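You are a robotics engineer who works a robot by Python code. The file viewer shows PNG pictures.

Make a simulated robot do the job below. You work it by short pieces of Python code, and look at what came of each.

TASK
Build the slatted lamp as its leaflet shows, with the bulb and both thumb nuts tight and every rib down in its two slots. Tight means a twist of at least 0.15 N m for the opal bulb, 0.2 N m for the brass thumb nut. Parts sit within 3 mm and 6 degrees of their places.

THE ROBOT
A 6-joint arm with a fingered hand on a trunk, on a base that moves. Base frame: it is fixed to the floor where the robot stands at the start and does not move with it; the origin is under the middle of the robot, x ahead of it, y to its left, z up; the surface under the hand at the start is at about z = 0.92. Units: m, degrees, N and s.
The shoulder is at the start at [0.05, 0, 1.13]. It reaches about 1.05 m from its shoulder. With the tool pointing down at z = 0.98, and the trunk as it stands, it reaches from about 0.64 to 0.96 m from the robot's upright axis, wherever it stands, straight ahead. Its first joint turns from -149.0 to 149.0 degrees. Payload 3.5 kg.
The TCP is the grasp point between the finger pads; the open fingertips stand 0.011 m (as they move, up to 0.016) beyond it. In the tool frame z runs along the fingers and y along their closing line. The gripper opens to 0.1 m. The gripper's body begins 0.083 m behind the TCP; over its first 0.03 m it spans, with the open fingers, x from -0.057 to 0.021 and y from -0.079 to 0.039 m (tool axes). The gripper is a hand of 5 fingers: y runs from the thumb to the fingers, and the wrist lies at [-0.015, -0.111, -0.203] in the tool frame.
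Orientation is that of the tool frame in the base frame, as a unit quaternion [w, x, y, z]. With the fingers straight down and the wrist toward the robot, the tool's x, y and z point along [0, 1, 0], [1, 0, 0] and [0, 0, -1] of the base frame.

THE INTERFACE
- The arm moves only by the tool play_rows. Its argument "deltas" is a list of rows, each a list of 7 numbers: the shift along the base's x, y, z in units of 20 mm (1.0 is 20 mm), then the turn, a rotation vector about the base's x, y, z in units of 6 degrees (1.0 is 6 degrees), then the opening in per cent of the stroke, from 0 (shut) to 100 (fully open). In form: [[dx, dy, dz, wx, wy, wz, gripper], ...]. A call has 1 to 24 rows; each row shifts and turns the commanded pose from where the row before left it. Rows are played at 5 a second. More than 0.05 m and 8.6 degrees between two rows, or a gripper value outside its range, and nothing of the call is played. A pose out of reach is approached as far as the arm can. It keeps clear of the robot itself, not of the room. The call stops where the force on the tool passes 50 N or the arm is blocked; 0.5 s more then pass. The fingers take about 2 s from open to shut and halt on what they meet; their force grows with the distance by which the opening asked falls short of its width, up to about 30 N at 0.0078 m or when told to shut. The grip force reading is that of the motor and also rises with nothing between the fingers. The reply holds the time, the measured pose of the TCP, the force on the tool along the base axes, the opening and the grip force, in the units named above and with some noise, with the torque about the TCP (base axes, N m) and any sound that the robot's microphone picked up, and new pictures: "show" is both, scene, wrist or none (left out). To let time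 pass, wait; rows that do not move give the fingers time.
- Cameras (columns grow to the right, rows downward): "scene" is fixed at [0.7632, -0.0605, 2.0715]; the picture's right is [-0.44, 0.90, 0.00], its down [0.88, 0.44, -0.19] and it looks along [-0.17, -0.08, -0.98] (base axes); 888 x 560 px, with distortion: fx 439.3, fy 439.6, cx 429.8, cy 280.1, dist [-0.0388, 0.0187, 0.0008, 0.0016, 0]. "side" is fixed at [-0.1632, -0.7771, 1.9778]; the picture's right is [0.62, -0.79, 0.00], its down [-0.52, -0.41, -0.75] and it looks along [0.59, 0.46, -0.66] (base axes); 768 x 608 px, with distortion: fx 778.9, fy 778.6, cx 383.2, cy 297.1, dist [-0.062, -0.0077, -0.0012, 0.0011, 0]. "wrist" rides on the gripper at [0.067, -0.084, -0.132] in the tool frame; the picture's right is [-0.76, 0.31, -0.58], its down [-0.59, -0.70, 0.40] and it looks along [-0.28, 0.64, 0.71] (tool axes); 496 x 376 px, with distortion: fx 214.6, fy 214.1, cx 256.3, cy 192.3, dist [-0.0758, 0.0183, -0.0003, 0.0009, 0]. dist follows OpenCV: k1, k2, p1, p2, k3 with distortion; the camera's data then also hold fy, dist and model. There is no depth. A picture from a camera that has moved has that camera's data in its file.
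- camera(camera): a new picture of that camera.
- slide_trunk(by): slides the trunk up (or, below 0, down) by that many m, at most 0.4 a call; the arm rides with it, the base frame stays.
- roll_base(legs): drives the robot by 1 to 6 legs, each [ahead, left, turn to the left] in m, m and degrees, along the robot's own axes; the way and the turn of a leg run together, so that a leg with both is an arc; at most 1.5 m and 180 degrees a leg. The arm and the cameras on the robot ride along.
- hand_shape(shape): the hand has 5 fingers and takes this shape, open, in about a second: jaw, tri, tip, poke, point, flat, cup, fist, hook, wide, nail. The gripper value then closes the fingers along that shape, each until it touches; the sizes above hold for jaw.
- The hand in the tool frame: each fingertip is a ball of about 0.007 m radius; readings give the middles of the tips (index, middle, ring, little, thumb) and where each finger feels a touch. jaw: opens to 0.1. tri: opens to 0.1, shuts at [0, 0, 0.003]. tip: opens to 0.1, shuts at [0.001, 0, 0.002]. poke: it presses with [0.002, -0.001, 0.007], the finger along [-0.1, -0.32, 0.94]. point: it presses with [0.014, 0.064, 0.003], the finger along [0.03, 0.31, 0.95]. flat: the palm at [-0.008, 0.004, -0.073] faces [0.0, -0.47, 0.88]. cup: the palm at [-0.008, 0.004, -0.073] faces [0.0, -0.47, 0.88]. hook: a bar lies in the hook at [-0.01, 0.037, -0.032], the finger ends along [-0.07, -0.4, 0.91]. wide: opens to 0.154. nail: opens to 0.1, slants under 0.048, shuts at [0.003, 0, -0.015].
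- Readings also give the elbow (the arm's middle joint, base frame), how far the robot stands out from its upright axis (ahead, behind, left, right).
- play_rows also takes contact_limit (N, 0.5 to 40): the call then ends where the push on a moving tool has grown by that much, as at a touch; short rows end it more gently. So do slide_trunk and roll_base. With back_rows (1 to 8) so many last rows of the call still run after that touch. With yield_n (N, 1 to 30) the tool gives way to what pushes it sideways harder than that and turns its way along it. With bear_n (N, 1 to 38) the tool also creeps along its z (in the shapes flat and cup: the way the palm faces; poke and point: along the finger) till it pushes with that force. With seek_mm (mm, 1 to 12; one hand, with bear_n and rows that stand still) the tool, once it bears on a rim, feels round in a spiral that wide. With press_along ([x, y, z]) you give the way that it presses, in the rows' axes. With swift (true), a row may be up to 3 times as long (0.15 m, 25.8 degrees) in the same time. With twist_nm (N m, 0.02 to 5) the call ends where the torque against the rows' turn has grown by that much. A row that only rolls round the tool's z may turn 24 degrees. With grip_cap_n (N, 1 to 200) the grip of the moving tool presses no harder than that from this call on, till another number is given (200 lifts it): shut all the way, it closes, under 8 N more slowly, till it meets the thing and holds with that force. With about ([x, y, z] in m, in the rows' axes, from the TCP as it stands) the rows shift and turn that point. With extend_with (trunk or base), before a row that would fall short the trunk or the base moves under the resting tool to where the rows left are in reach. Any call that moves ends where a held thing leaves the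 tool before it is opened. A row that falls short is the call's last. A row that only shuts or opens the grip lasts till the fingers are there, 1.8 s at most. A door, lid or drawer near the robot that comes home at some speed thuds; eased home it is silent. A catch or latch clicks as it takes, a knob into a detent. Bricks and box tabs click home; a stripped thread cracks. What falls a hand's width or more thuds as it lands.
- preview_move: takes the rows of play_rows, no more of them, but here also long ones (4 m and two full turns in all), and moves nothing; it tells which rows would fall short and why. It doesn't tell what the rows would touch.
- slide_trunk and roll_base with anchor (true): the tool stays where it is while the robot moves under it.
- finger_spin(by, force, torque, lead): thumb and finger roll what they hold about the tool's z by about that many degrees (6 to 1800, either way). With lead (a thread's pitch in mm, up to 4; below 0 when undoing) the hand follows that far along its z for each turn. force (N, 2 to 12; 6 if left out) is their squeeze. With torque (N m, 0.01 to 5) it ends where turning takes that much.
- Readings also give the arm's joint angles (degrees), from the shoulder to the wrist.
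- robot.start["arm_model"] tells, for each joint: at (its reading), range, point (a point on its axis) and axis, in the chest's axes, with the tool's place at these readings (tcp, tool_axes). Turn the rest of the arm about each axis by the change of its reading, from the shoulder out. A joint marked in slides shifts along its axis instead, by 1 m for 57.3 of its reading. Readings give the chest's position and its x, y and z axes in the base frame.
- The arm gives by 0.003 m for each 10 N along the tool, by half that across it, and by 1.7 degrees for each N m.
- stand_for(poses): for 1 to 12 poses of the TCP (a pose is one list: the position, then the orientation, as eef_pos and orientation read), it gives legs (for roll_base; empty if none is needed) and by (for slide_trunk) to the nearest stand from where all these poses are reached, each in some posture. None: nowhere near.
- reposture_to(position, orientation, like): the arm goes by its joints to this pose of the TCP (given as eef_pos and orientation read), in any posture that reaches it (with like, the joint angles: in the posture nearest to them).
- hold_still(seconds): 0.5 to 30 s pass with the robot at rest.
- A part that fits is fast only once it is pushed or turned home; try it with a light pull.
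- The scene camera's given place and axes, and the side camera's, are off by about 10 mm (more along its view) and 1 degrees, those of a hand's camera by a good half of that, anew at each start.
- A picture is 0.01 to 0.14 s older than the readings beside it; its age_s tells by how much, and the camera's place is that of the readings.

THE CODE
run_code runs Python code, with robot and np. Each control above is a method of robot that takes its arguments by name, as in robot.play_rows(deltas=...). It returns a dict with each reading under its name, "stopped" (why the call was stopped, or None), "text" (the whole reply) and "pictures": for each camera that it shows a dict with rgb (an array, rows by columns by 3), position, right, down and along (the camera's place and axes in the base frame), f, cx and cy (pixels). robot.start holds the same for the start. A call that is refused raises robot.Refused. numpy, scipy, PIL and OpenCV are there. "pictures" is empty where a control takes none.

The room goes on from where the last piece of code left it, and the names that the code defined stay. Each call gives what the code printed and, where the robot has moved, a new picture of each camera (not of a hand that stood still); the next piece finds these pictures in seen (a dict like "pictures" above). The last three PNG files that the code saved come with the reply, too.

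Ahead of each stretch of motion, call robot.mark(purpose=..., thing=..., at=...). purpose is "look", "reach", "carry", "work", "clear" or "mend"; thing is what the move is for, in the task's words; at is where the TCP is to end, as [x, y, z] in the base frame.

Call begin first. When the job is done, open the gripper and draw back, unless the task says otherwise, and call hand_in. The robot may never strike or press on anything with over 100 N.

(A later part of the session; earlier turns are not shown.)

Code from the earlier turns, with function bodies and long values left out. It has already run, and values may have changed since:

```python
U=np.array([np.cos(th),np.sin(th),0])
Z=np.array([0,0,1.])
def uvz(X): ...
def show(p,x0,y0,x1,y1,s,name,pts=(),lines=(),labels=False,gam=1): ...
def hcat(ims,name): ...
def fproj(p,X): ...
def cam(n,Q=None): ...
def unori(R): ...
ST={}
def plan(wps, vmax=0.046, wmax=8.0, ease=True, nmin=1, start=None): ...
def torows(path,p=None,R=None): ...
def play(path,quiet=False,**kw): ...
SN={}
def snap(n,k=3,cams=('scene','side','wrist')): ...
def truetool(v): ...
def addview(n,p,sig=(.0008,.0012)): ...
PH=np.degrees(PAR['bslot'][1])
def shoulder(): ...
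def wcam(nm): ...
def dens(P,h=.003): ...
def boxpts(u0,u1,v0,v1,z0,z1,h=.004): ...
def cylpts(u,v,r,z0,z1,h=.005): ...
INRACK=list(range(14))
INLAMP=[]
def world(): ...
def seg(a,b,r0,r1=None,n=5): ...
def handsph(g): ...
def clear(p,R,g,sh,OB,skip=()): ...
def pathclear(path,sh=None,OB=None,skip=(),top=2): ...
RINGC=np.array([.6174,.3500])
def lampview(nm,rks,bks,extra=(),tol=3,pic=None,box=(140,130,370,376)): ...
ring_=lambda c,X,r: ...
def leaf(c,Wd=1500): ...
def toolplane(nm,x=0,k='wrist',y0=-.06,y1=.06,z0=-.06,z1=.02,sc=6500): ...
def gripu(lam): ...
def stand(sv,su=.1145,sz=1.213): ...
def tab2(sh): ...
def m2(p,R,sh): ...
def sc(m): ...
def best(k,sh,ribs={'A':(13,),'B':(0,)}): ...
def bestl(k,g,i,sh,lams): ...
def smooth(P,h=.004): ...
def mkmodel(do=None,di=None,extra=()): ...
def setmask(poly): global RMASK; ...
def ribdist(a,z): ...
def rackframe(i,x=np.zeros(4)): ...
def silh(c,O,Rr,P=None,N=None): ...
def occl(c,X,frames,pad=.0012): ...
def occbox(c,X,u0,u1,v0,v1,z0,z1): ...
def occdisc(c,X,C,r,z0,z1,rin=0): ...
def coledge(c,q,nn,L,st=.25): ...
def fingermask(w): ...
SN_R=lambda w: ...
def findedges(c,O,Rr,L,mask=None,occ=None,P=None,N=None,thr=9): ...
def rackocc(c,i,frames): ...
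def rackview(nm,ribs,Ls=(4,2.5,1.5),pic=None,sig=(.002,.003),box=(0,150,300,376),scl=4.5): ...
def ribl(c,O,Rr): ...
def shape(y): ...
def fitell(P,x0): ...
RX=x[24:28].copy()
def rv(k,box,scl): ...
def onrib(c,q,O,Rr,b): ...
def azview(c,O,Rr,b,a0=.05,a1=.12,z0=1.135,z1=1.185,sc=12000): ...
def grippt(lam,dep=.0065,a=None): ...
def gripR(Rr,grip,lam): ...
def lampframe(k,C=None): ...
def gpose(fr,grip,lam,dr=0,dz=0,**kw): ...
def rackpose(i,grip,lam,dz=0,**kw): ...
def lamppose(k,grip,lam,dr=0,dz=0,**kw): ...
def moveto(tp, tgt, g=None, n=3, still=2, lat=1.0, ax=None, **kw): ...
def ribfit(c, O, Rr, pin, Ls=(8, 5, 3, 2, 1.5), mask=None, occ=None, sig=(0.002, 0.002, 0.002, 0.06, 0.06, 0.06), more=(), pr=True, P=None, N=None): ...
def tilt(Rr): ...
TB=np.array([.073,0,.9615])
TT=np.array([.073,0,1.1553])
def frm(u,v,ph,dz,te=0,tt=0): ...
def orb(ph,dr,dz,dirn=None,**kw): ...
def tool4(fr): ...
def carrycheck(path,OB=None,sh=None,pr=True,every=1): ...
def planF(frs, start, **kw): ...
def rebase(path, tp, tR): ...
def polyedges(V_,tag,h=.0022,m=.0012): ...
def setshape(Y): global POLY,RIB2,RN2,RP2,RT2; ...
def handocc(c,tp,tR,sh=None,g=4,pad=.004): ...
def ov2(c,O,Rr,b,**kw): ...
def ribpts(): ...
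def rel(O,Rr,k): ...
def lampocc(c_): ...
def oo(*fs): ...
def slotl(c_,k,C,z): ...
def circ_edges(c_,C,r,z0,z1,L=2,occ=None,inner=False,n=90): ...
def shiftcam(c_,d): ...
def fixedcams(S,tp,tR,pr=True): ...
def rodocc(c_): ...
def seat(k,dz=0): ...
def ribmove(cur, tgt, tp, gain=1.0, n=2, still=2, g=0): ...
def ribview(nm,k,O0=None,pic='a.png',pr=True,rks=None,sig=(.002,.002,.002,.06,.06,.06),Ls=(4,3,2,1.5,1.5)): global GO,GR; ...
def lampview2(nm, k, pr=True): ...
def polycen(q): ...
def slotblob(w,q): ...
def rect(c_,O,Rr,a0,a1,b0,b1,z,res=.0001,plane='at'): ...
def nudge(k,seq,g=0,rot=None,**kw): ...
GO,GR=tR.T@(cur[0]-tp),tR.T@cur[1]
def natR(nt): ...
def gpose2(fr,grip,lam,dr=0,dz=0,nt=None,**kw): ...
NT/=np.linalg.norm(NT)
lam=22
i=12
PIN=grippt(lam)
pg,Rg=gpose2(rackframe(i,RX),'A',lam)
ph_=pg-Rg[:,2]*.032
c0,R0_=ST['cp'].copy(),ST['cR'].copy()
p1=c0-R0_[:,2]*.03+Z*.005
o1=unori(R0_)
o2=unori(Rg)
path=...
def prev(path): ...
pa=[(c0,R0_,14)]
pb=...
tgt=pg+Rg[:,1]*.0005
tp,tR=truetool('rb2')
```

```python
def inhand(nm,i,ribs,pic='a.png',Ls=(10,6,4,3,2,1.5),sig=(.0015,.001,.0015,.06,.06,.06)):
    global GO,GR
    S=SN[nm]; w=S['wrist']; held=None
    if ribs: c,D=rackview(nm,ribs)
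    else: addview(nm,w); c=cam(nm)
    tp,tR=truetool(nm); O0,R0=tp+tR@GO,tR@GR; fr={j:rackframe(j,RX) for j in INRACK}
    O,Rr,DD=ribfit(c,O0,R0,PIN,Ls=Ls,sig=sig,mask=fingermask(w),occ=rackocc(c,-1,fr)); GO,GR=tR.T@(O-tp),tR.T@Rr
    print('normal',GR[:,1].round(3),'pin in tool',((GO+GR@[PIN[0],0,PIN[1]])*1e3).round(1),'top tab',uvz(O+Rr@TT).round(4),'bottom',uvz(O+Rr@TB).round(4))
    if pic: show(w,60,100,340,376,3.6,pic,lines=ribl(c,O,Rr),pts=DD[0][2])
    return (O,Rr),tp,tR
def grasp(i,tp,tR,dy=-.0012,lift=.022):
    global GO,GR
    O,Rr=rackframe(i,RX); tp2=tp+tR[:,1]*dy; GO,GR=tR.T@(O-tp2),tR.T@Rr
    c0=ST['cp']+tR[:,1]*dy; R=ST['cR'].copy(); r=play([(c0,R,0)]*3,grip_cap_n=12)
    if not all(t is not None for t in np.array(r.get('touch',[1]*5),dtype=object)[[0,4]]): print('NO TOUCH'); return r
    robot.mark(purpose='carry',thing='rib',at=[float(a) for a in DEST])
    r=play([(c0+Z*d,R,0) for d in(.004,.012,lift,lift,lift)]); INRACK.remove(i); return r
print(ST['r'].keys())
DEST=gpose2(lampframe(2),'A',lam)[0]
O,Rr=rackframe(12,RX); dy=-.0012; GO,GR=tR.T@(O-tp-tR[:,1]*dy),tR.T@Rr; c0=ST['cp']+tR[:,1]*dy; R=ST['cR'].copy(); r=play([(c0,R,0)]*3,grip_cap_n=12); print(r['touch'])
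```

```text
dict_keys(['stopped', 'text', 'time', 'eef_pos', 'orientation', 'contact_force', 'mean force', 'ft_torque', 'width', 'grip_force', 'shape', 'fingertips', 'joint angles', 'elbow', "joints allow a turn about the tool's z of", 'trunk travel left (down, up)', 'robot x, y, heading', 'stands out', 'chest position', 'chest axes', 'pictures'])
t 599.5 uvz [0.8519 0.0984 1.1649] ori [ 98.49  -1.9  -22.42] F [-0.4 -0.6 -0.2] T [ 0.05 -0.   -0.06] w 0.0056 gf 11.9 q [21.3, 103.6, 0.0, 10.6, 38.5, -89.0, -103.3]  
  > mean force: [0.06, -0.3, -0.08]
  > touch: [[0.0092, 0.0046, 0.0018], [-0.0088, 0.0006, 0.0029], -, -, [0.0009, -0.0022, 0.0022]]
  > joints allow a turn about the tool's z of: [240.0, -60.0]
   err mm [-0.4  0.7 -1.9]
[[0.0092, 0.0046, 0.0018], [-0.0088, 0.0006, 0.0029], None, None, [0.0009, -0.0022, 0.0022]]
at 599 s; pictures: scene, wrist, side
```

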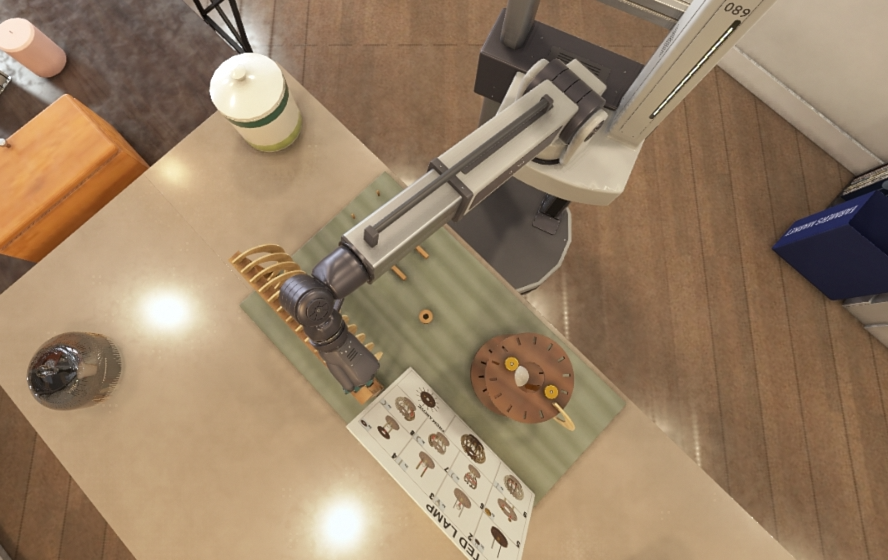

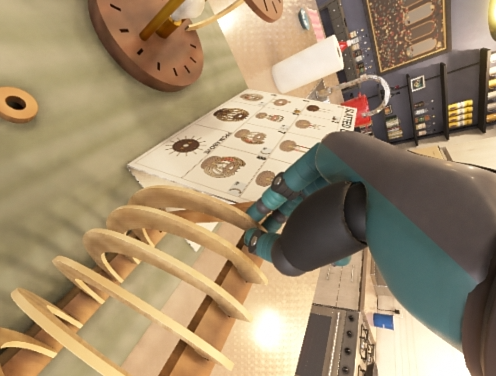

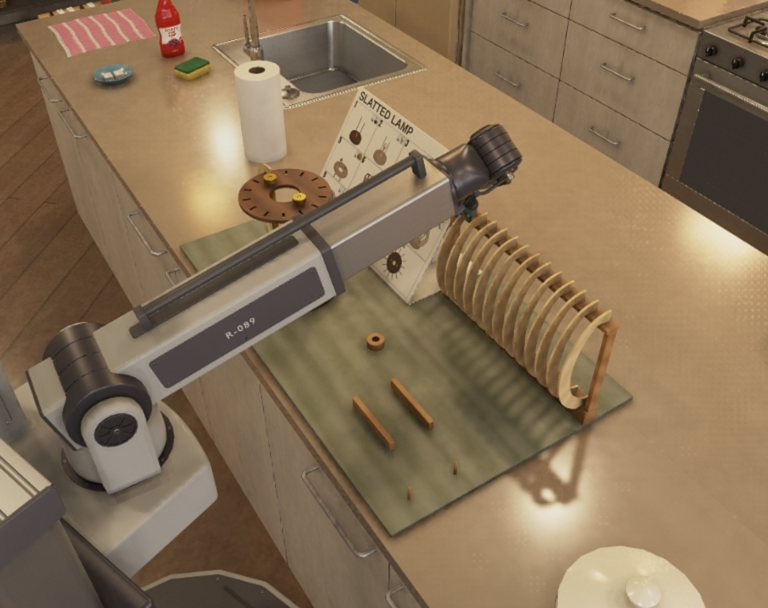

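```python
robot.mark(purpose='carry',thing='rib',at=[float(a) for a in DEST])
r=play([(c0+Z*d,R,0) for d in(.004,.012,.022,.022,.022)]); INRACK.remove(12)
snap('rb3'); cur,tp,tR=inhand('rb3',12,[9,10,11])
phi=PH+2*360/14
frs=[frm(.83,.101,174,.024),frm(.775,.115,162,.026),frm(.757,.22,122,.026),frm(.745,.33,88,.026),orb(phi-16,.03,.025,phi+3),orb(phi-2,.008,.021,phi),seat(2,.0145)]
path=planF(frs,cur); print(len(path),carrycheck(path))
```

```text
t 600.6 uvz [0.852  0.0972 1.1885] ori [ 98.49  -1.9  -22.42] F [ 0.1 -0.2  0.5] T [ 0.01  0.   -0.01] w 0.0055 gf 11.7 q [21.3, 105.5, 0.0, 11.0, 38.5, -90.5, -102.2]  
  > mean force: [0.17, -0.36, 0.3]
  > touch: [[0.0084, 0.003, 0.0023], [-0.0088, 0.0015, 0.0024], -, -, [0.0004, -0.0026, 0.0022]]
  > joints allow a turn about the tool's z of: [230.0, -50.0]
   err mm [-0.3 -0.6 -0.3]
rb3 delta [-0.8 -0.1  0.3 -0.1  0.3 -0.3] n 403 med |res| 0.10
rib fit: shift mm [ 0.54 -0.16 -0.03] turn deg (about e,t,z) [0.91 0.94 0.94] n [101] med 0.12 sd [0.61 0.34 0.55 0.08 0.3  0.3 ]
normal [ 0.124 -0.992 -0.036] pin in tool [0.3 0.7 2.4] top tab [0.8702 0.0983 1.1786] bottom [0.8735 0.0951 0.9849]
[0.834 0.099 1.189] [ 95.  -1. -22.] [  7. 162.] [(12, 'rib', 'rackframe'), (23, 'rib', 'ribs'), (21, 'thumb', 'ribs')]
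[0.796 0.105 1.19 ] [ 89.  -1. -22.] [  4. 122.] [(24, 'rib', 'slats'), (27, 'rib', 'ribs'), (44, 'thumb', 'ribs')]
[0.762 0.116 1.192] [ 82.  -1. -22.] [ 4. 79.] [(25, 'rib', 'slats'), (39, 'rib', 'ribs'), (73, 'thumb', 'ribs')]
[0.754 0.13  1.192] [ 74.  -1. -22.] [ 6. 61.] [(25, 'rib', 'slats'), (47, 'rib', 'leaflet'), (86, 'thumb', 'ribs')]
[0.751 0.148 1.192] [ 67.  -1. -22.] [12. 51.] [(25, 'rib', 'slats'), (37, 'rib', 'leaflet'), (96, 'index', 'rackframe')]
[0.749 0.169 1.192] [ 60.  -1. -22.] [22. 46.] [(25, 'rib', 'slats'), (29, 'rib', 'leaflet'), (100, 'index', 'rackframe')]
[0.748 0.192 1.192] [ 53.  -1. -22.] [28. 47.] [(25, 'rib', 'slats'), (30, 'rib', 'leaflet'), (107, 'index', 'rackframe')]
[0.748 0.216 1.192] [ 46.  -1. -22.] [28. 53.] [(25, 'rib', 'slats'), (33, 'rib', 'leaflet'), (99, 'index', 'lamp')]
[0.747 0.238 1.192] [ 38.  -1. -22.] [29. 62.] [(25, 'rib', 'slats'), (35, 'rib', 'leaflet'), (83, 'thumb', 'lamp')]
[0.747 0.261 1.192] [ 31.  -1. -22.] [29. 77.] [(25, 'rib', 'slats'), (29, 'rib', 'lamp'), (68, 'thumb', 'lamp')]
[0.747 0.285 1.192] [ 24.  -1. -22.] [30. 96.] [(25, 'rib', 'slats'), (28, 'rib', 'lamp'), (56, 'thumb', 'lamp')]
[0.747 0.309 1.192] [ 17.  -1. -22.] [ 30. 119.] [(25, 'rib', 'slats'), (33, 'rib', 'lamp'), (47, 'thumb', 'lamp')]
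[0.746 0.334 1.192] [  9.  -1. -22.] [ 31. 144.] [(25, 'rib', 'slats'), (39, 'rib', 'lamp'), (41, 'thumb', 'lamp')]
[0.743 0.36  1.192] [  2.  -1. -22.] [ 28. 160.] [(25, 'rib', 'slats'), (32, 'rib', 'lamp'), (38, 'thumb', 'lamp')]
[0.735 0.392 1.192] [ -5.  -1. -22.] [ 23. 131.] [(24, 'rib', 'lamp'), (25, 'rib', 'slats'), (37, 'thumb', 'lamp')]
[0.72  0.423 1.191] [-12.  -1. -22.] [ 17. 105.] [(20, 'rib', 'lamp'), (25, 'rib', 'slats'), (39, 'thumb', 'lamp')]
[0.698 0.439 1.191] [-19.  -1. -22.] [11. 95.] [(14, 'rib', 'lamp'), (24, 'rib', 'slats'), (36, 'thumb', 'lamp')]
[0.665 0.434 1.185] [-22.  -1. -22.] [  8. 114.] [(9, 'rib', 'lamp'), (19, 'rib', 'slats'), (22, 'thumb', 'lamp')]
[0.661 0.429 1.18 ] [-22.  -1. -21.] [  9. 122.] [(4, 'rib', 'lamp'), (14, 'rib', 'slats'), (16, 'index', 'lamp')]
19 (array([ 3.5, 46.2]), (0.003588671936512802, 'rib', 'lamp'), (0.016016771987581068, 'index', 'lamp'))
at 601 s; pictures: scene, wrist, side, a.png
```

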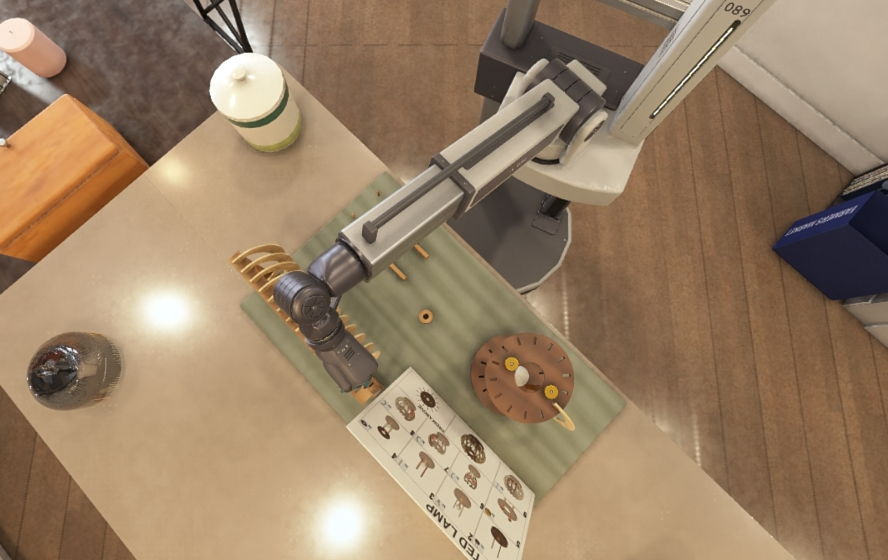

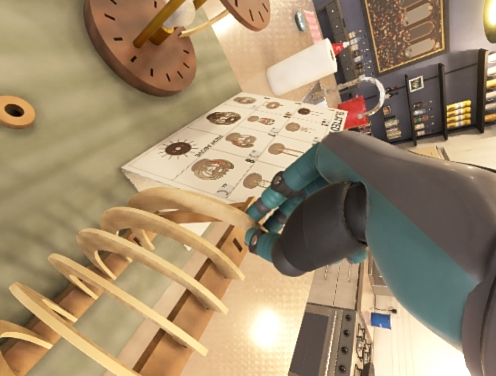

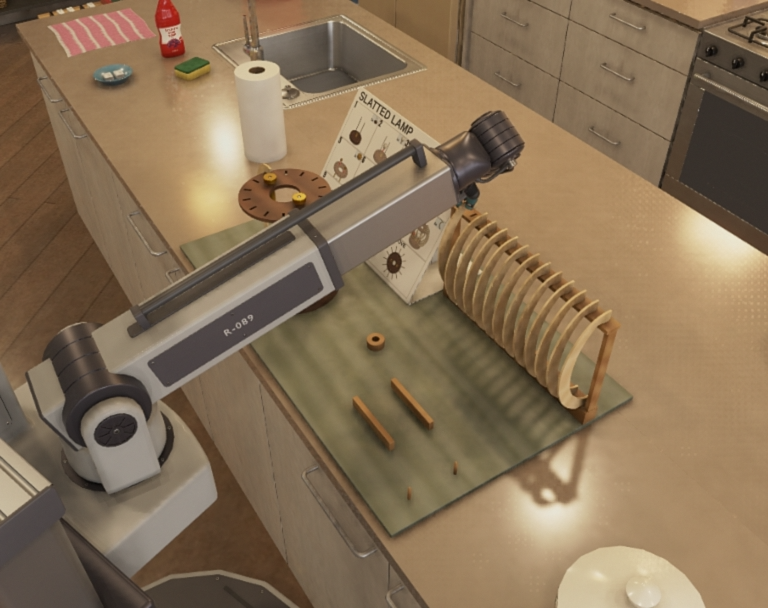

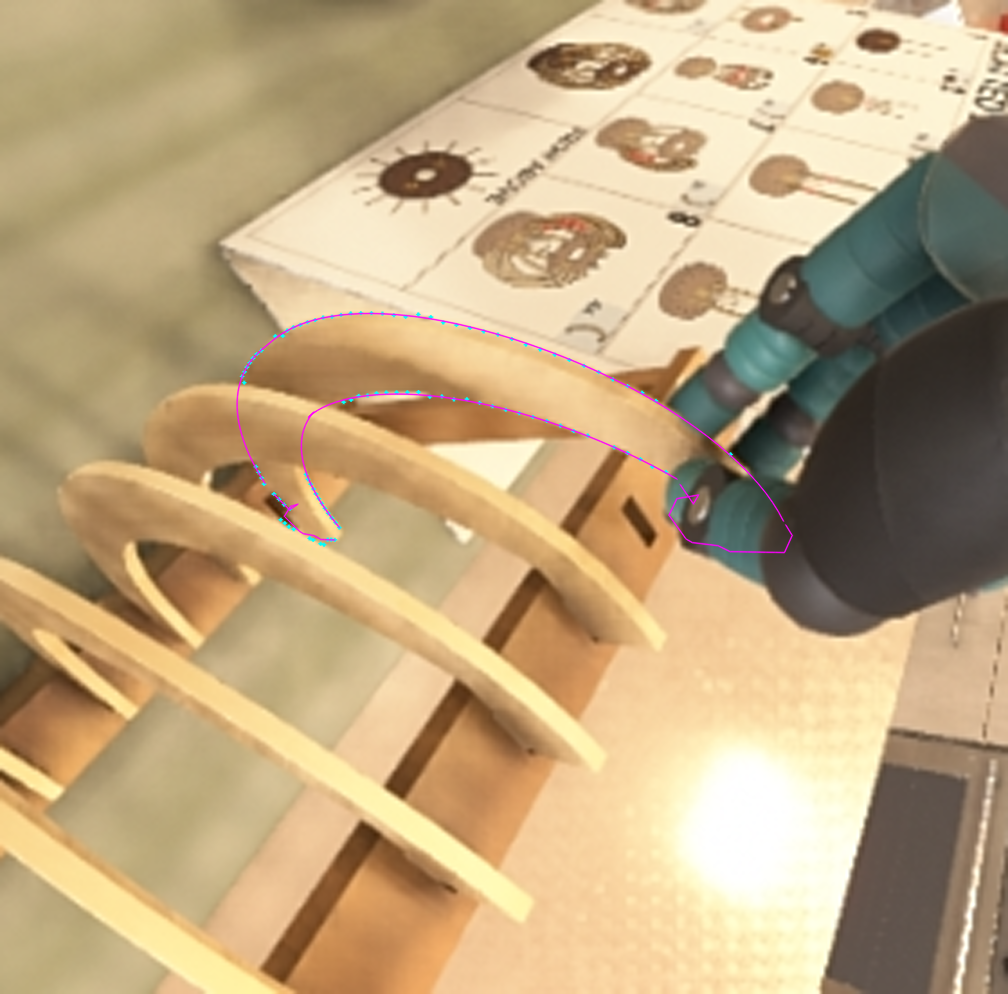

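```python
frs=[frm(.83,.101,173,.024),frm(.778,.118,159,.026),frm(.757,.22,122,.026),frm(.745,.33,88,.026),orb(phi-16,.03,.025,phi+3),orb(phi-2,.010,.022,phi),orb(phi,.002,.018,phi),seat(2,.014)]
path=planF(frs,cur); print(len(path),carrycheck(path,pr=False)); p=rebase(path,tp,tR); p+=[p[-1]]*2
out=robot.preview_move(deltas=torows(p)); print(out['text'][:200])
if out['text'].startswith('every row'):
    r=play(p); snap('rb4'); cur,tp,tR=ribview('rb4',2)
```

```text
19 (array([ 4.1, 47. ]), (0.0030996506006651815, 'rib', 'lamp'), (0.015520535012066423, 'index', 'lamp'))
every row is in reach
fingertips at the last pose, as now bent (base frame): [[0.775, 0.191, 1.174], [0.761, 0.179, 1.18], [0.749, 0.202, 1.239], [0.748, 0.196, 1.25], [0.758, 0.195, 1.177]]
t 605.6 uvz [0.6606 0.4287 1.1791] ori [-21.3   -1.17 -21.7 ] F [-0.2 -0.8 -0.3] T [-0.03  0.01 -0.01] w 0.006 gf 11.6 q [-31.2, 104.2, 0.0, 12.1, -42.6, -106.4, 52.8]  
  > mean force: [0.13, -0.12, -0.33]
  > touch: [[0.0088, 0.0035, 0.002], [-0.0098, 0.0017, 0.0027], -, -, [-0.0007, -0.0022, 0.0022]]
  > joints allow a turn about the tool's z of: [10.0, -110.0]
   err mm [ 0.1 -0.4 -0.7]
rb4 delta [ 1.   1.   0.4 -1.2  0.7  0.8] slots [105, 108, 109, 0, 1, 4, 5, 6, 7, 8, 12, 13] rms 0.12 ring pts 31 med 0.13
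rib fit: shift mm [-1.18  0.02  0.7 ] turn deg (about e,t,z) [ 0.15 -1.07  1.09] n [139, 13, 42] med 0.16 sd [0.42 0.23 0.39 0.06 0.21 0.18]
bottom (r,t,z) mm [ 0.39  2.29 14.02]  top [-1.68  0.29 14.58]  rot (e,t,z) [ 0.65 -0.92  1.45]
at 606 s; pictures: scene, wrist, side, a.png
```

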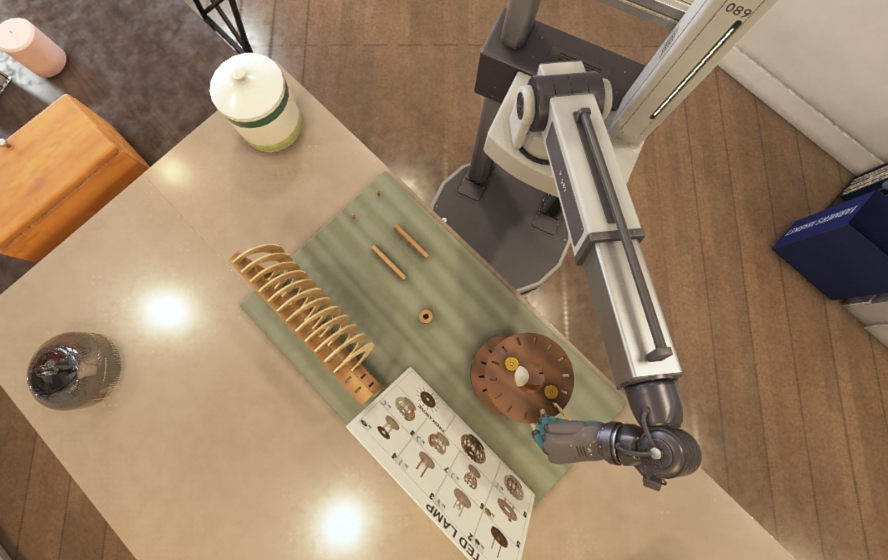

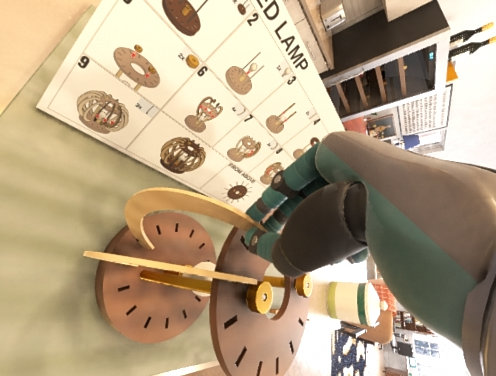

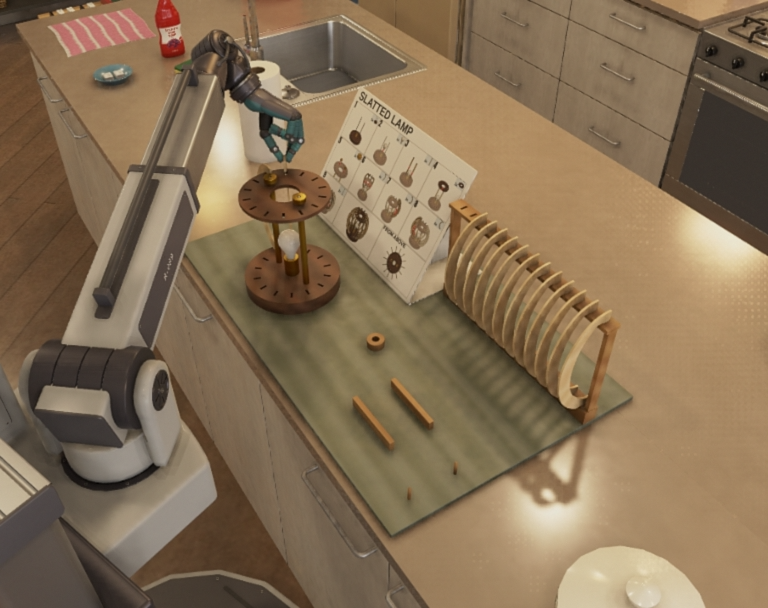

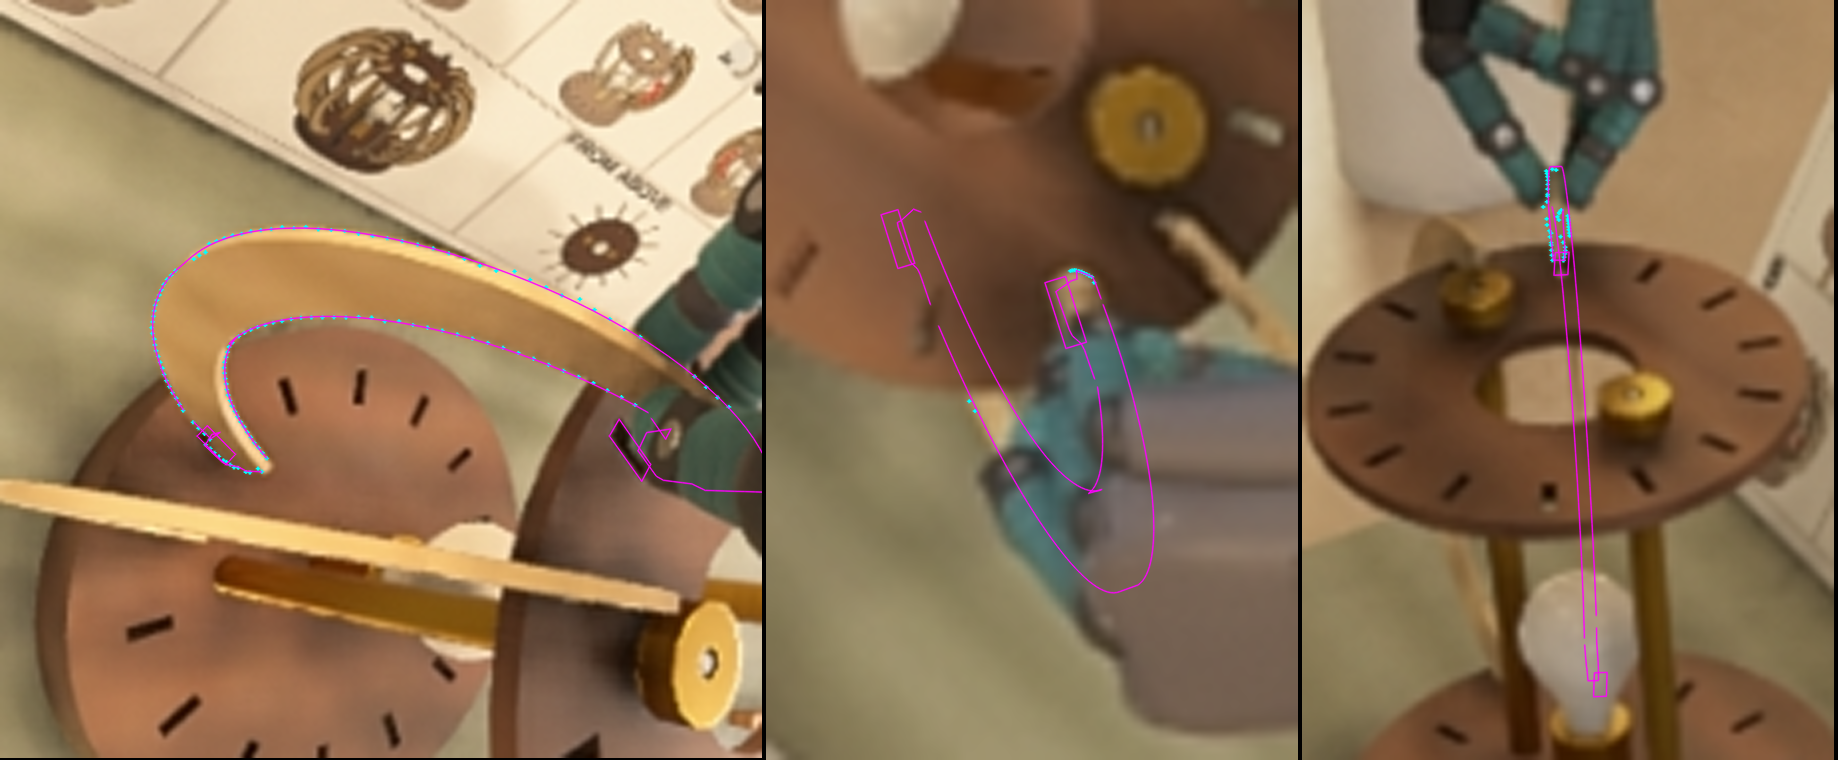

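```python
def zoomtab(nm,k,cur,tp,tR,pic='b.png',h=14):
    ims=[]
    for c_ in fixedcams(SN[nm],tp,tR):
        q=fproj(c_,cur[0]+cur[1]@TT)[0]; L=ribl(c_,*cur)+[slotl(c_,j%14,RINGC,1.1547) for j in(k-1,k,k+1)]
        ims.append(np.vstack([show(c_,q[0]-h,q[1]-h,q[0]+h,q[1]+h,16,None,lines=L),show(c_,q[0]-h,q[1]-h,q[0]+h,q[1]+h,16,None)]))
    hcat(ims,pic)
zoomtab('rb4',2,cur,tp,tR,h=16)
print('pin in tool',(tR.T@(cur[0]+cur[1]@[PIN[0],0,PIN[1]]-tp)*1e3).round(2),(tR.T@cur[1])[:,1].round(3)); print(ST['r']['fingertips'])
for nm in('ra5','ra6','ra8','ra9','ra10','rb3','rb4'): print(nm,SN[nm]['r']['fingertips'][0],SN[nm]['r']['fingertips'][1],SN[nm]['r']['fingertips'][4])
```

```text
scene 74 [0.32 0.24 0.2 ]; side 85 [-0.3  -0.05 -0.11]; pin in tool [-1.03  0.5   2.21] [ 0.105 -0.994 -0.032]
[[0.0077, 0.0084, 0.0026], [-0.01, 0.0066, 0.0034], [-0.0226, -0.0194, -0.0554], [-0.0314, -0.0172, -0.063], [0.0006, -0.0071, 0.002]]
ra5 [0.0086, 0.0089, 0.003] [-0.0076, 0.0062, 0.0022] [-0.0001, -0.0059, 0.0031]
ra6 [0.0086, 0.0089, 0.003] [-0.0076, 0.0062, 0.0022] [-0.0001, -0.0059, 0.0031]
ra8 [0.0086, 0.0089, 0.003] [-0.0085, 0.0067, 0.0028] [0.0006, -0.0059, 0.0034]
ra9 [0.0086, 0.0089, 0.003] [-0.0085, 0.0067, 0.0028] [0.0006, -0.0059, 0.0034]
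ra10 [0.0086, 0.0089, 0.003] [-0.0085, 0.0067, 0.0028] [0.0006, -0.0059, 0.0034]
rb3 [0.0088, 0.0085, 0.003] [-0.01, 0.0066, 0.0034] [0.0006, -0.0071, 0.002]
rb4 [0.0077, 0.0084, 0.0026] [-0.01, 0.0066, 0.0034] [0.0006, -0.0071, 0.002]
at 606 s; pictures: b.png
```

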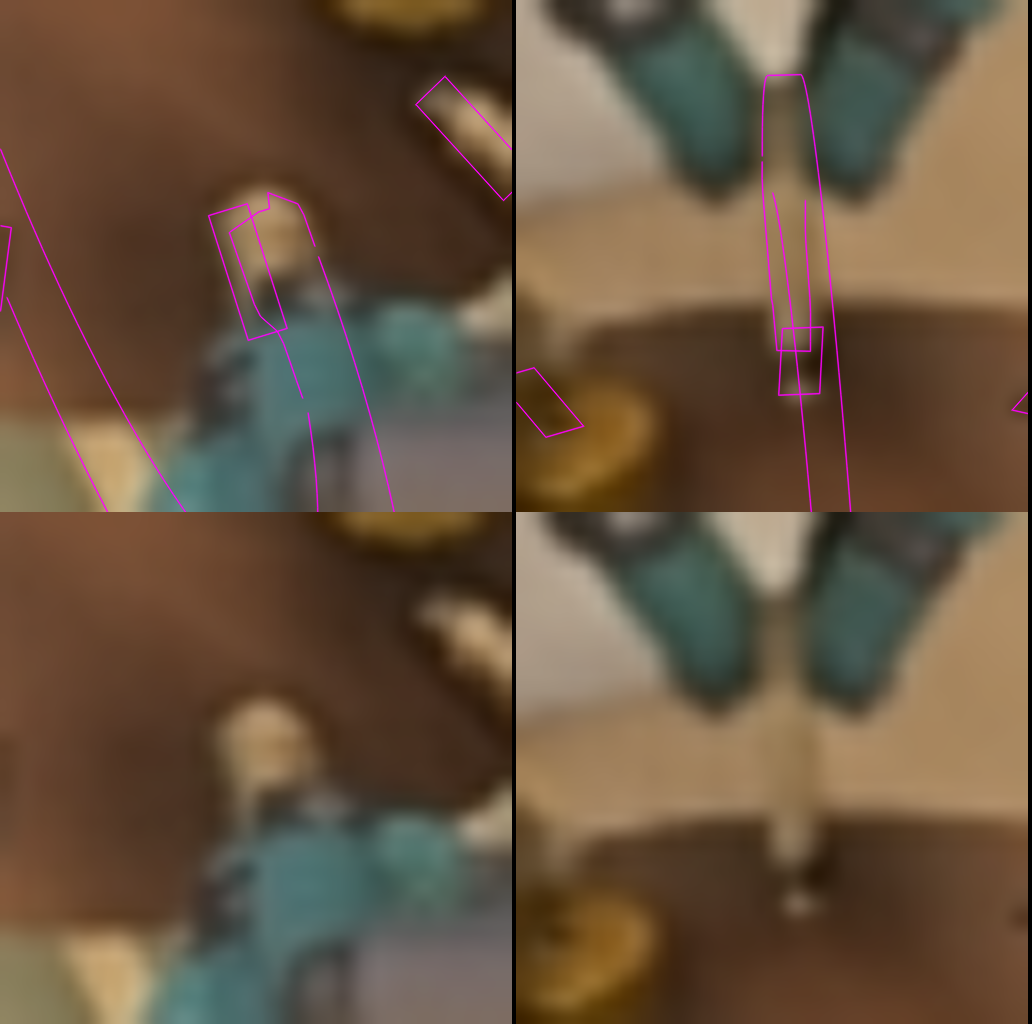

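```python
GO,GR=tR.T@(cur[0]-tp),tR.T@cur[1]
tg=seat(2,.0107); tg=(tg[0]-tg[1][:,0]*.0004,tg[1])
r=play(ribmove(cur,tg,tp,n=1,still=3)); snap('rb5'); cur,tp,tR=ribview('rb5',2); zoomtab('rb5',2,cur,tp,tR,h=16)
```

```text
move mm [ 1.3  0.9 -3.5] deg [-0.82 -0.2  -1.46]
t 606.5 uvz [0.6617 0.4306 1.1749] ori [-22.83  -0.79 -22.39] F [-0.4  0.2 -1.5] T [-0.01 -0.    0.  ] w 0.006 gf 12.3 q [-31.2, 103.7, 0.0, 12.4, -43.2, -107.3, 53.8]  
  > mean force: [0.28, -0.31, -0.68]
  > touch: [[0.0092, 0.0031, 0.0021], [-0.0091, 0.0014, 0.003], -, -, [-0.001, -0.0026, 0.0024]]
  > joints allow a turn about the tool's z of: [10.0, -110.0]
   err mm [-0.1  0.5 -1.4]
rb5 delta [-0.2  0.6  1.2 -1.3  0.8  3. ] slots [104, 105, 108, 109, 0, 1, 4, 5, 6, 7, 8, 12, 13] rms 0.18 ring pts 33 med 0.15
rib fit: shift mm [-0.38 -0.29 -0.17] turn deg (about e,t,z) [ 0.07 -0.19  0.1 ] n [139, 18, 27] med 0.11 sd [0.41 0.22 0.36 0.06 0.21 0.18]
bottom (r,t,z) mm [-0.3  -0.23 10.66]  top [-0.81 -0.95 11.25]  rot (e,t,z) [ 0.28 -0.45  0.11]
scene 74 [0.32 0.27 0.21]; side 84 [-0.3  -0.05 -0.11];
at 607 s; pictures: scene, wrist, side, a.png, b.png
```

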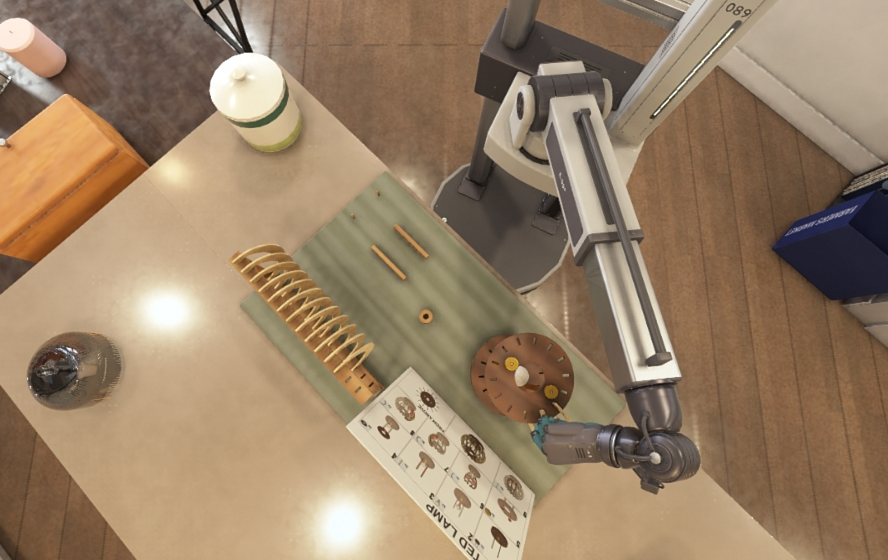

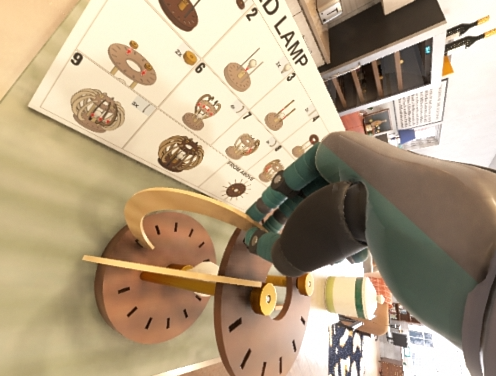

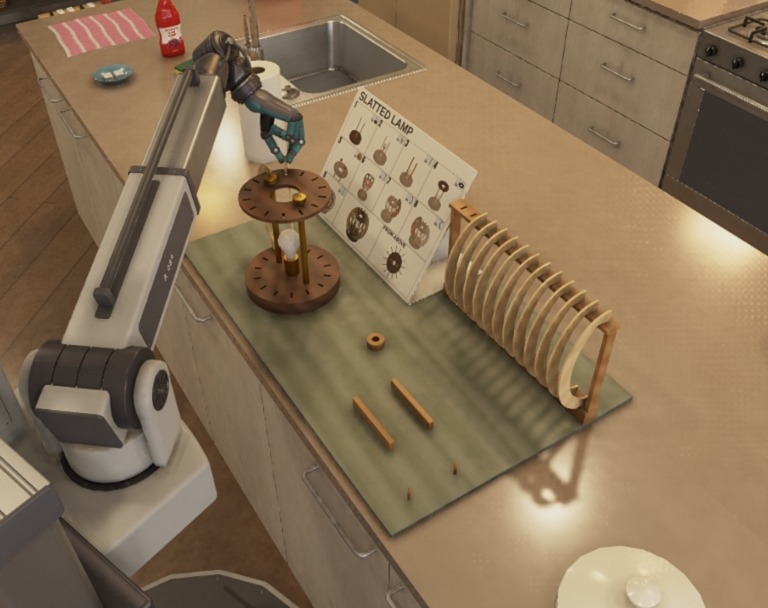

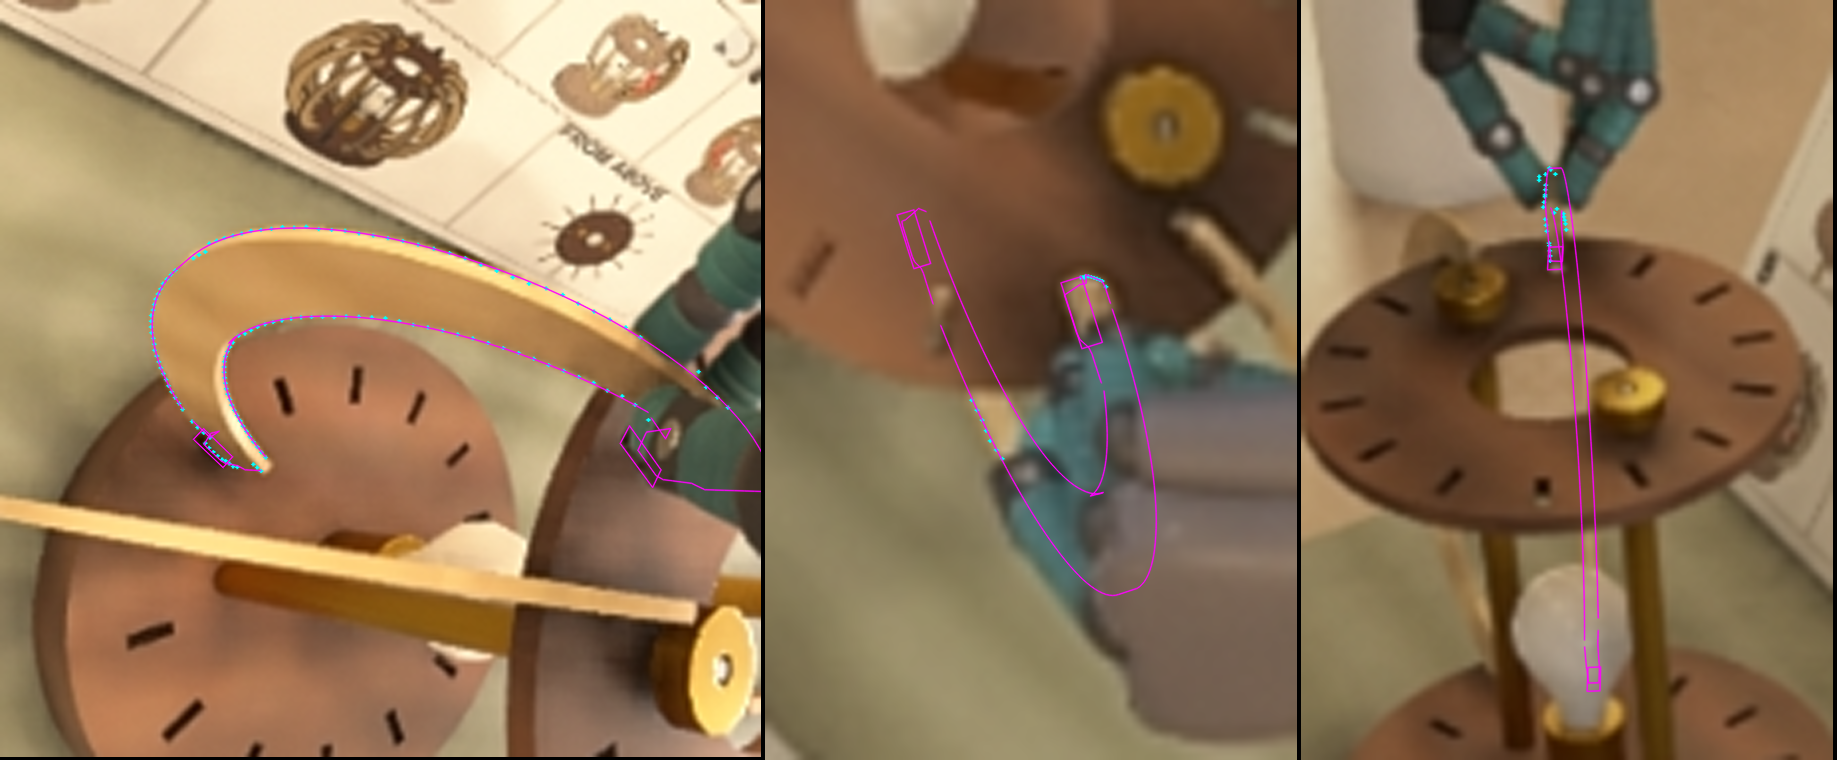

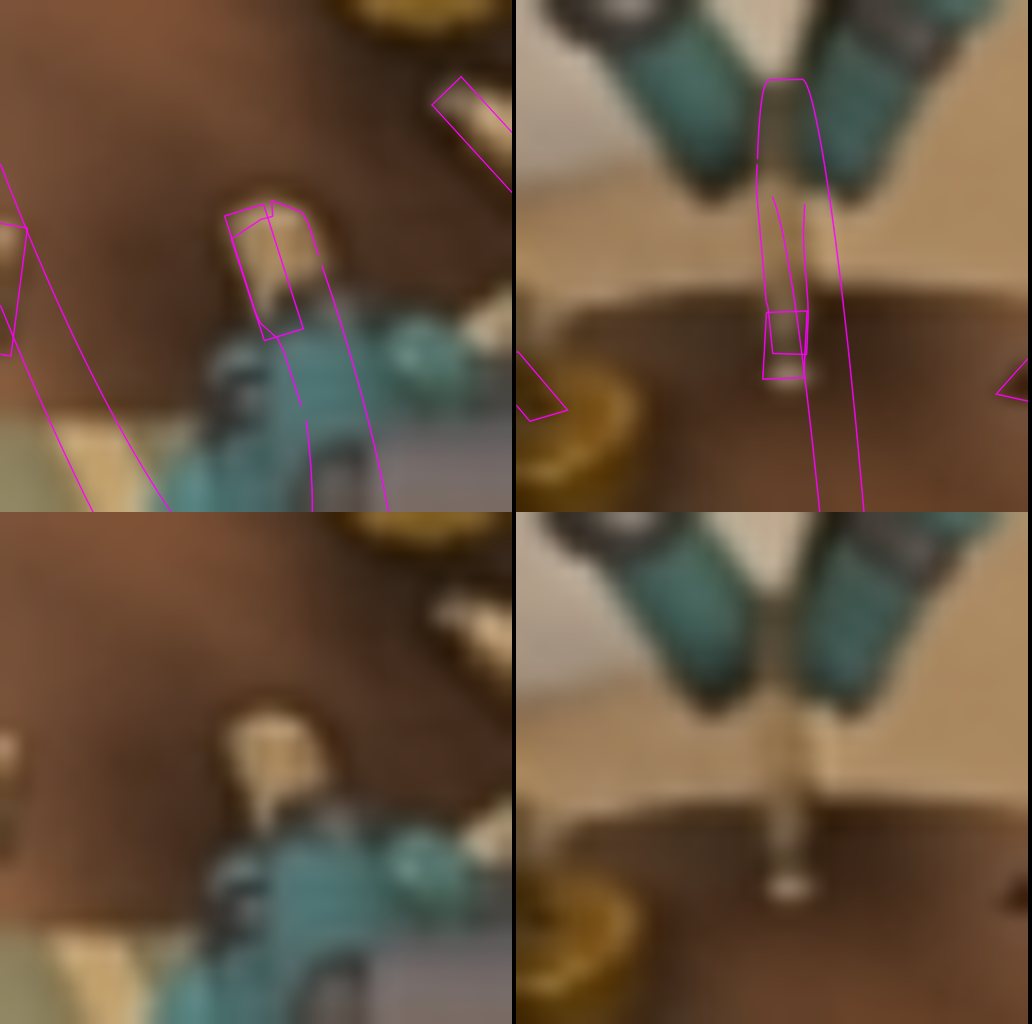

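```python
r=nudge(2,[(.3,.4,0),(.3,.4,0),(.3,.4,-1.2),(.3,.4,-2.3),(.3,.4,-2.3),(.3,.4,-2.3)]); snap('rb6'); cur,tp,tR=ribview('rb6',2,pic=None); zoomtab('rb6',2,cur,tp,tR,h=16)
```

```text
t 607.9 uvz [0.6622 0.4293 1.1734] ori [-22.83  -0.79 -22.39] F [ 0.1 -0.3 -1.1] T [ 0.   -0.03  0.01] w 0.006 gf 12.4 q [-31.2, 103.5, 0.0, 12.3, -43.1, -107.2, 54.0]  
  > mean force: [0.17, -0.04, -0.23]
  > touch: [[0.008, 0.0028, 0.0021], [-0.0096, 0.0007, 0.003], -, -, [-0.0012, -0.0019, 0.0026]]
  > joints allow a turn about the tool's z of: [10.0, -110.0]
   err mm [ 0.6 -1.2 -0.6]
rb6 delta [-0.2 -0.6  0.7 -4.2  3.9  3.1] slots [104, 108, 109, 0, 1, 4, 5, 6, 7, 8, 12, 13] rms 0.14 ring pts 31 med 0.13
rib fit: shift mm [-0.38 -0.27 -0.19] turn deg (about e,t,z) [ 0.1  -0.33  0.08] n [137, 17, 33] med 0.12 sd [0.41 0.22 0.39 0.06 0.21 0.18]
bottom (r,t,z) mm [0.02 0.34 8.44]  top [-1.12 -0.39  9.02]  rot (e,t,z) [ 0.28 -0.64  0.17]
scene 74 [0.31 0.28 0.2 ]; side 84 [-0.32  0.03 -0.1 ];
at 608 s; pictures: scene, wrist, side, b.png
```

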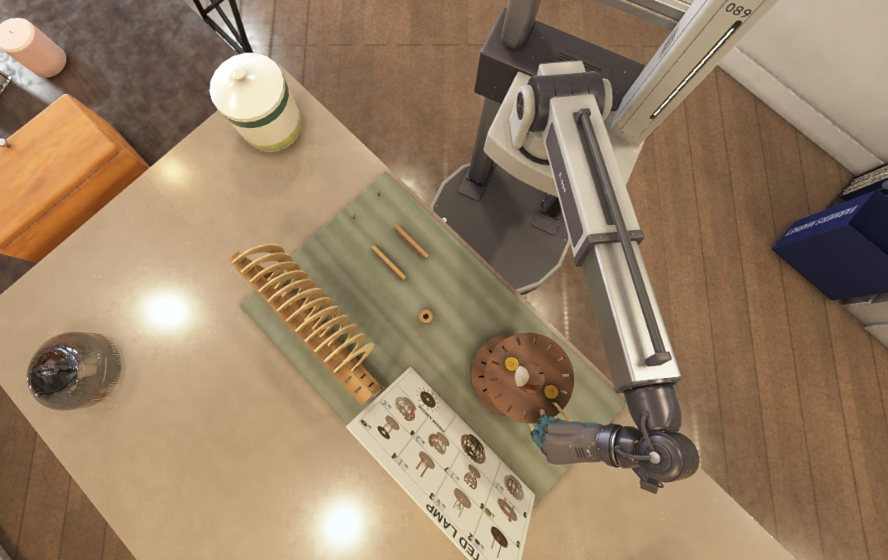

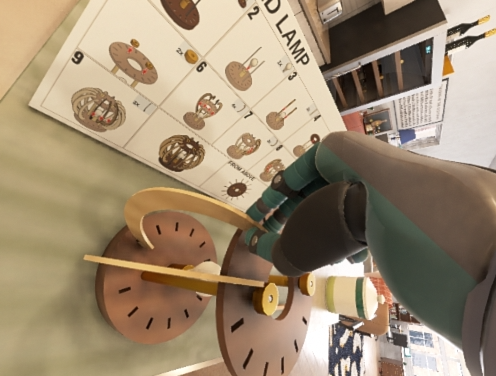

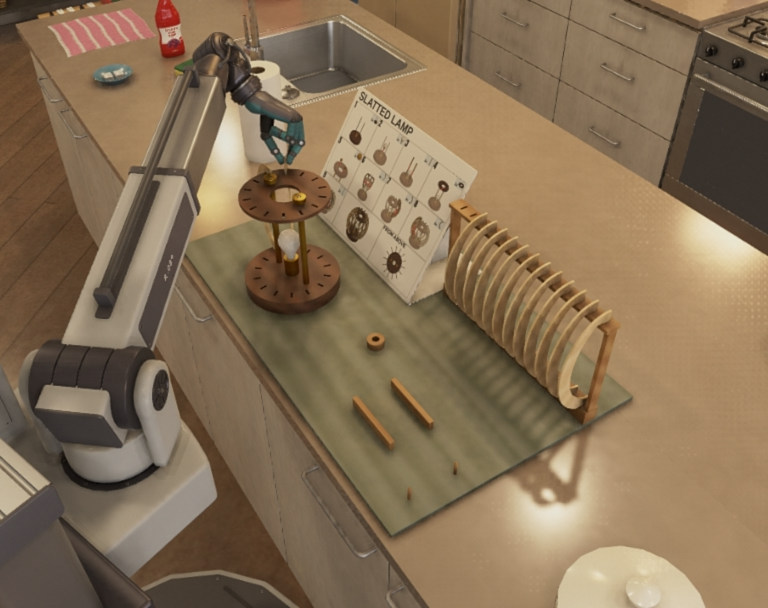

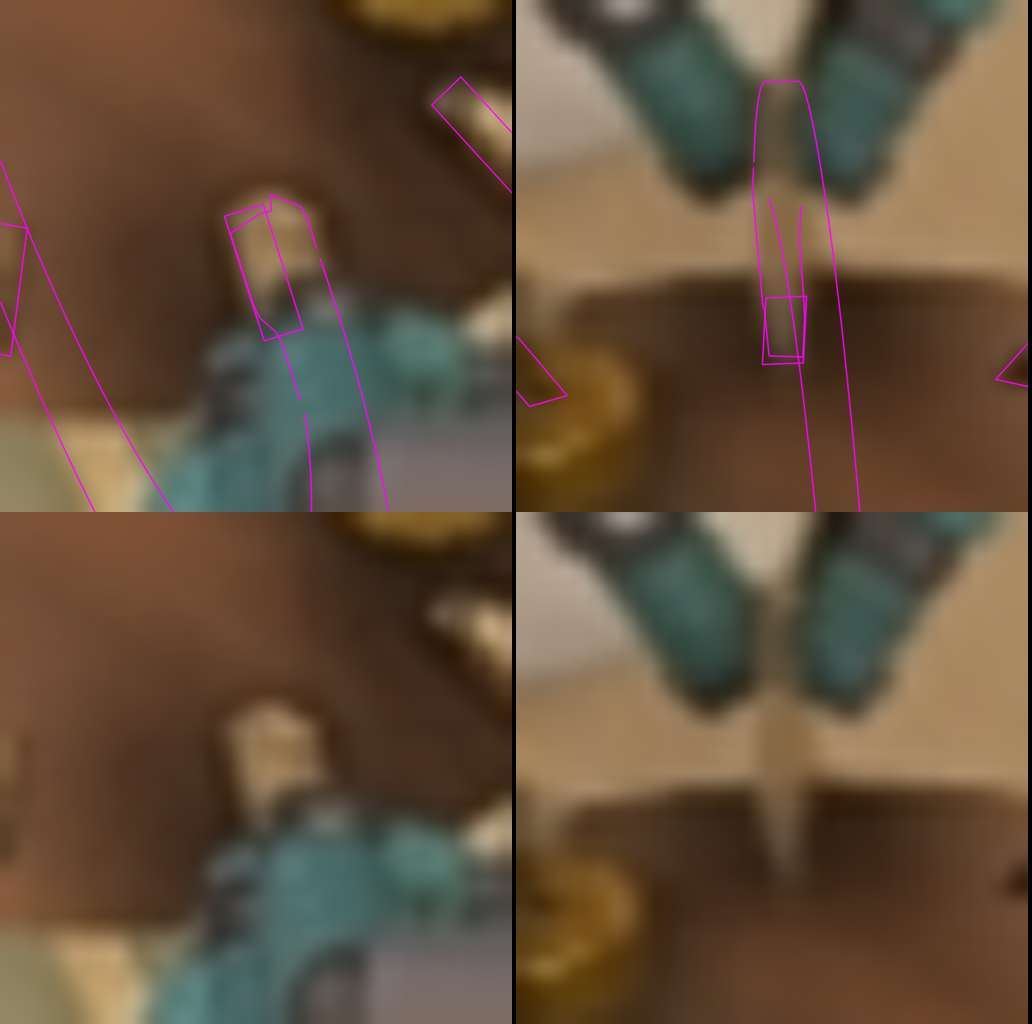

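```python
def home(k,dz,dr=0,dt=0):
    robot.mark(purpose='work',thing='rib',at=[float(a) for a in ST['cp']-Z*dz*1e-3])
    return nudge(k,[(dr*.6,dt,-dz*.25),(dr,dt,-dz*.55),(dr,dt,-dz*.85)]+[(dr,dt,-dz-.8)]*4,contact_limit=4)
r=home(2,8.45,dr=.4); snap('rb7'); cur,tp,tR=ribview('rb7',2)
```

```text
t 609.4 uvz [0.6604 0.4303 1.1644] ori [-22.83  -0.79 -22.39] F [ 0.3 -0.1  2. ] T [-0.01 -0.01  0.02] w 0.0012 gf 12.0 q [-31.3, 102.8, 0.0, 12.3, -43.0, -106.7, 54.5]  
  > mean force: [0.87, -0.14, 1.47]
  > touch: [[0.0084, 0.0018, 0.0021], [-0.0091, 0.0012, 0.0027], -, -, [-0.0018, -0.0018, 0.0033]]
  > joints allow a turn about the tool's z of: [10.0, -110.0]
   err mm [-1.4 -0.5 -0.4]
rb7 delta [ 0.6  0.3  0.5 -2.1  0.1  2.1] slots [104, 108, 109, 0, 1, 4, 5, 6, 7, 8, 12, 13] rms 0.19 ring pts 29 med 0.15
rib fit: shift mm [ 0.43  0.42 -0.6 ] turn deg (about e,t,z) [-0.11  0.1   2.61] n [131, 14, 26] med 0.11 sd [0.47 0.2  0.42 0.05 0.25 0.17]
bottom (r,t,z) mm [ 0.4  -0.09 -0.15]  top [0.69 0.05 0.45]  rot (e,t,z) [ 0.02 -0.21  2.68]
at 609 s; pictures: scene, wrist, side, a.png
```

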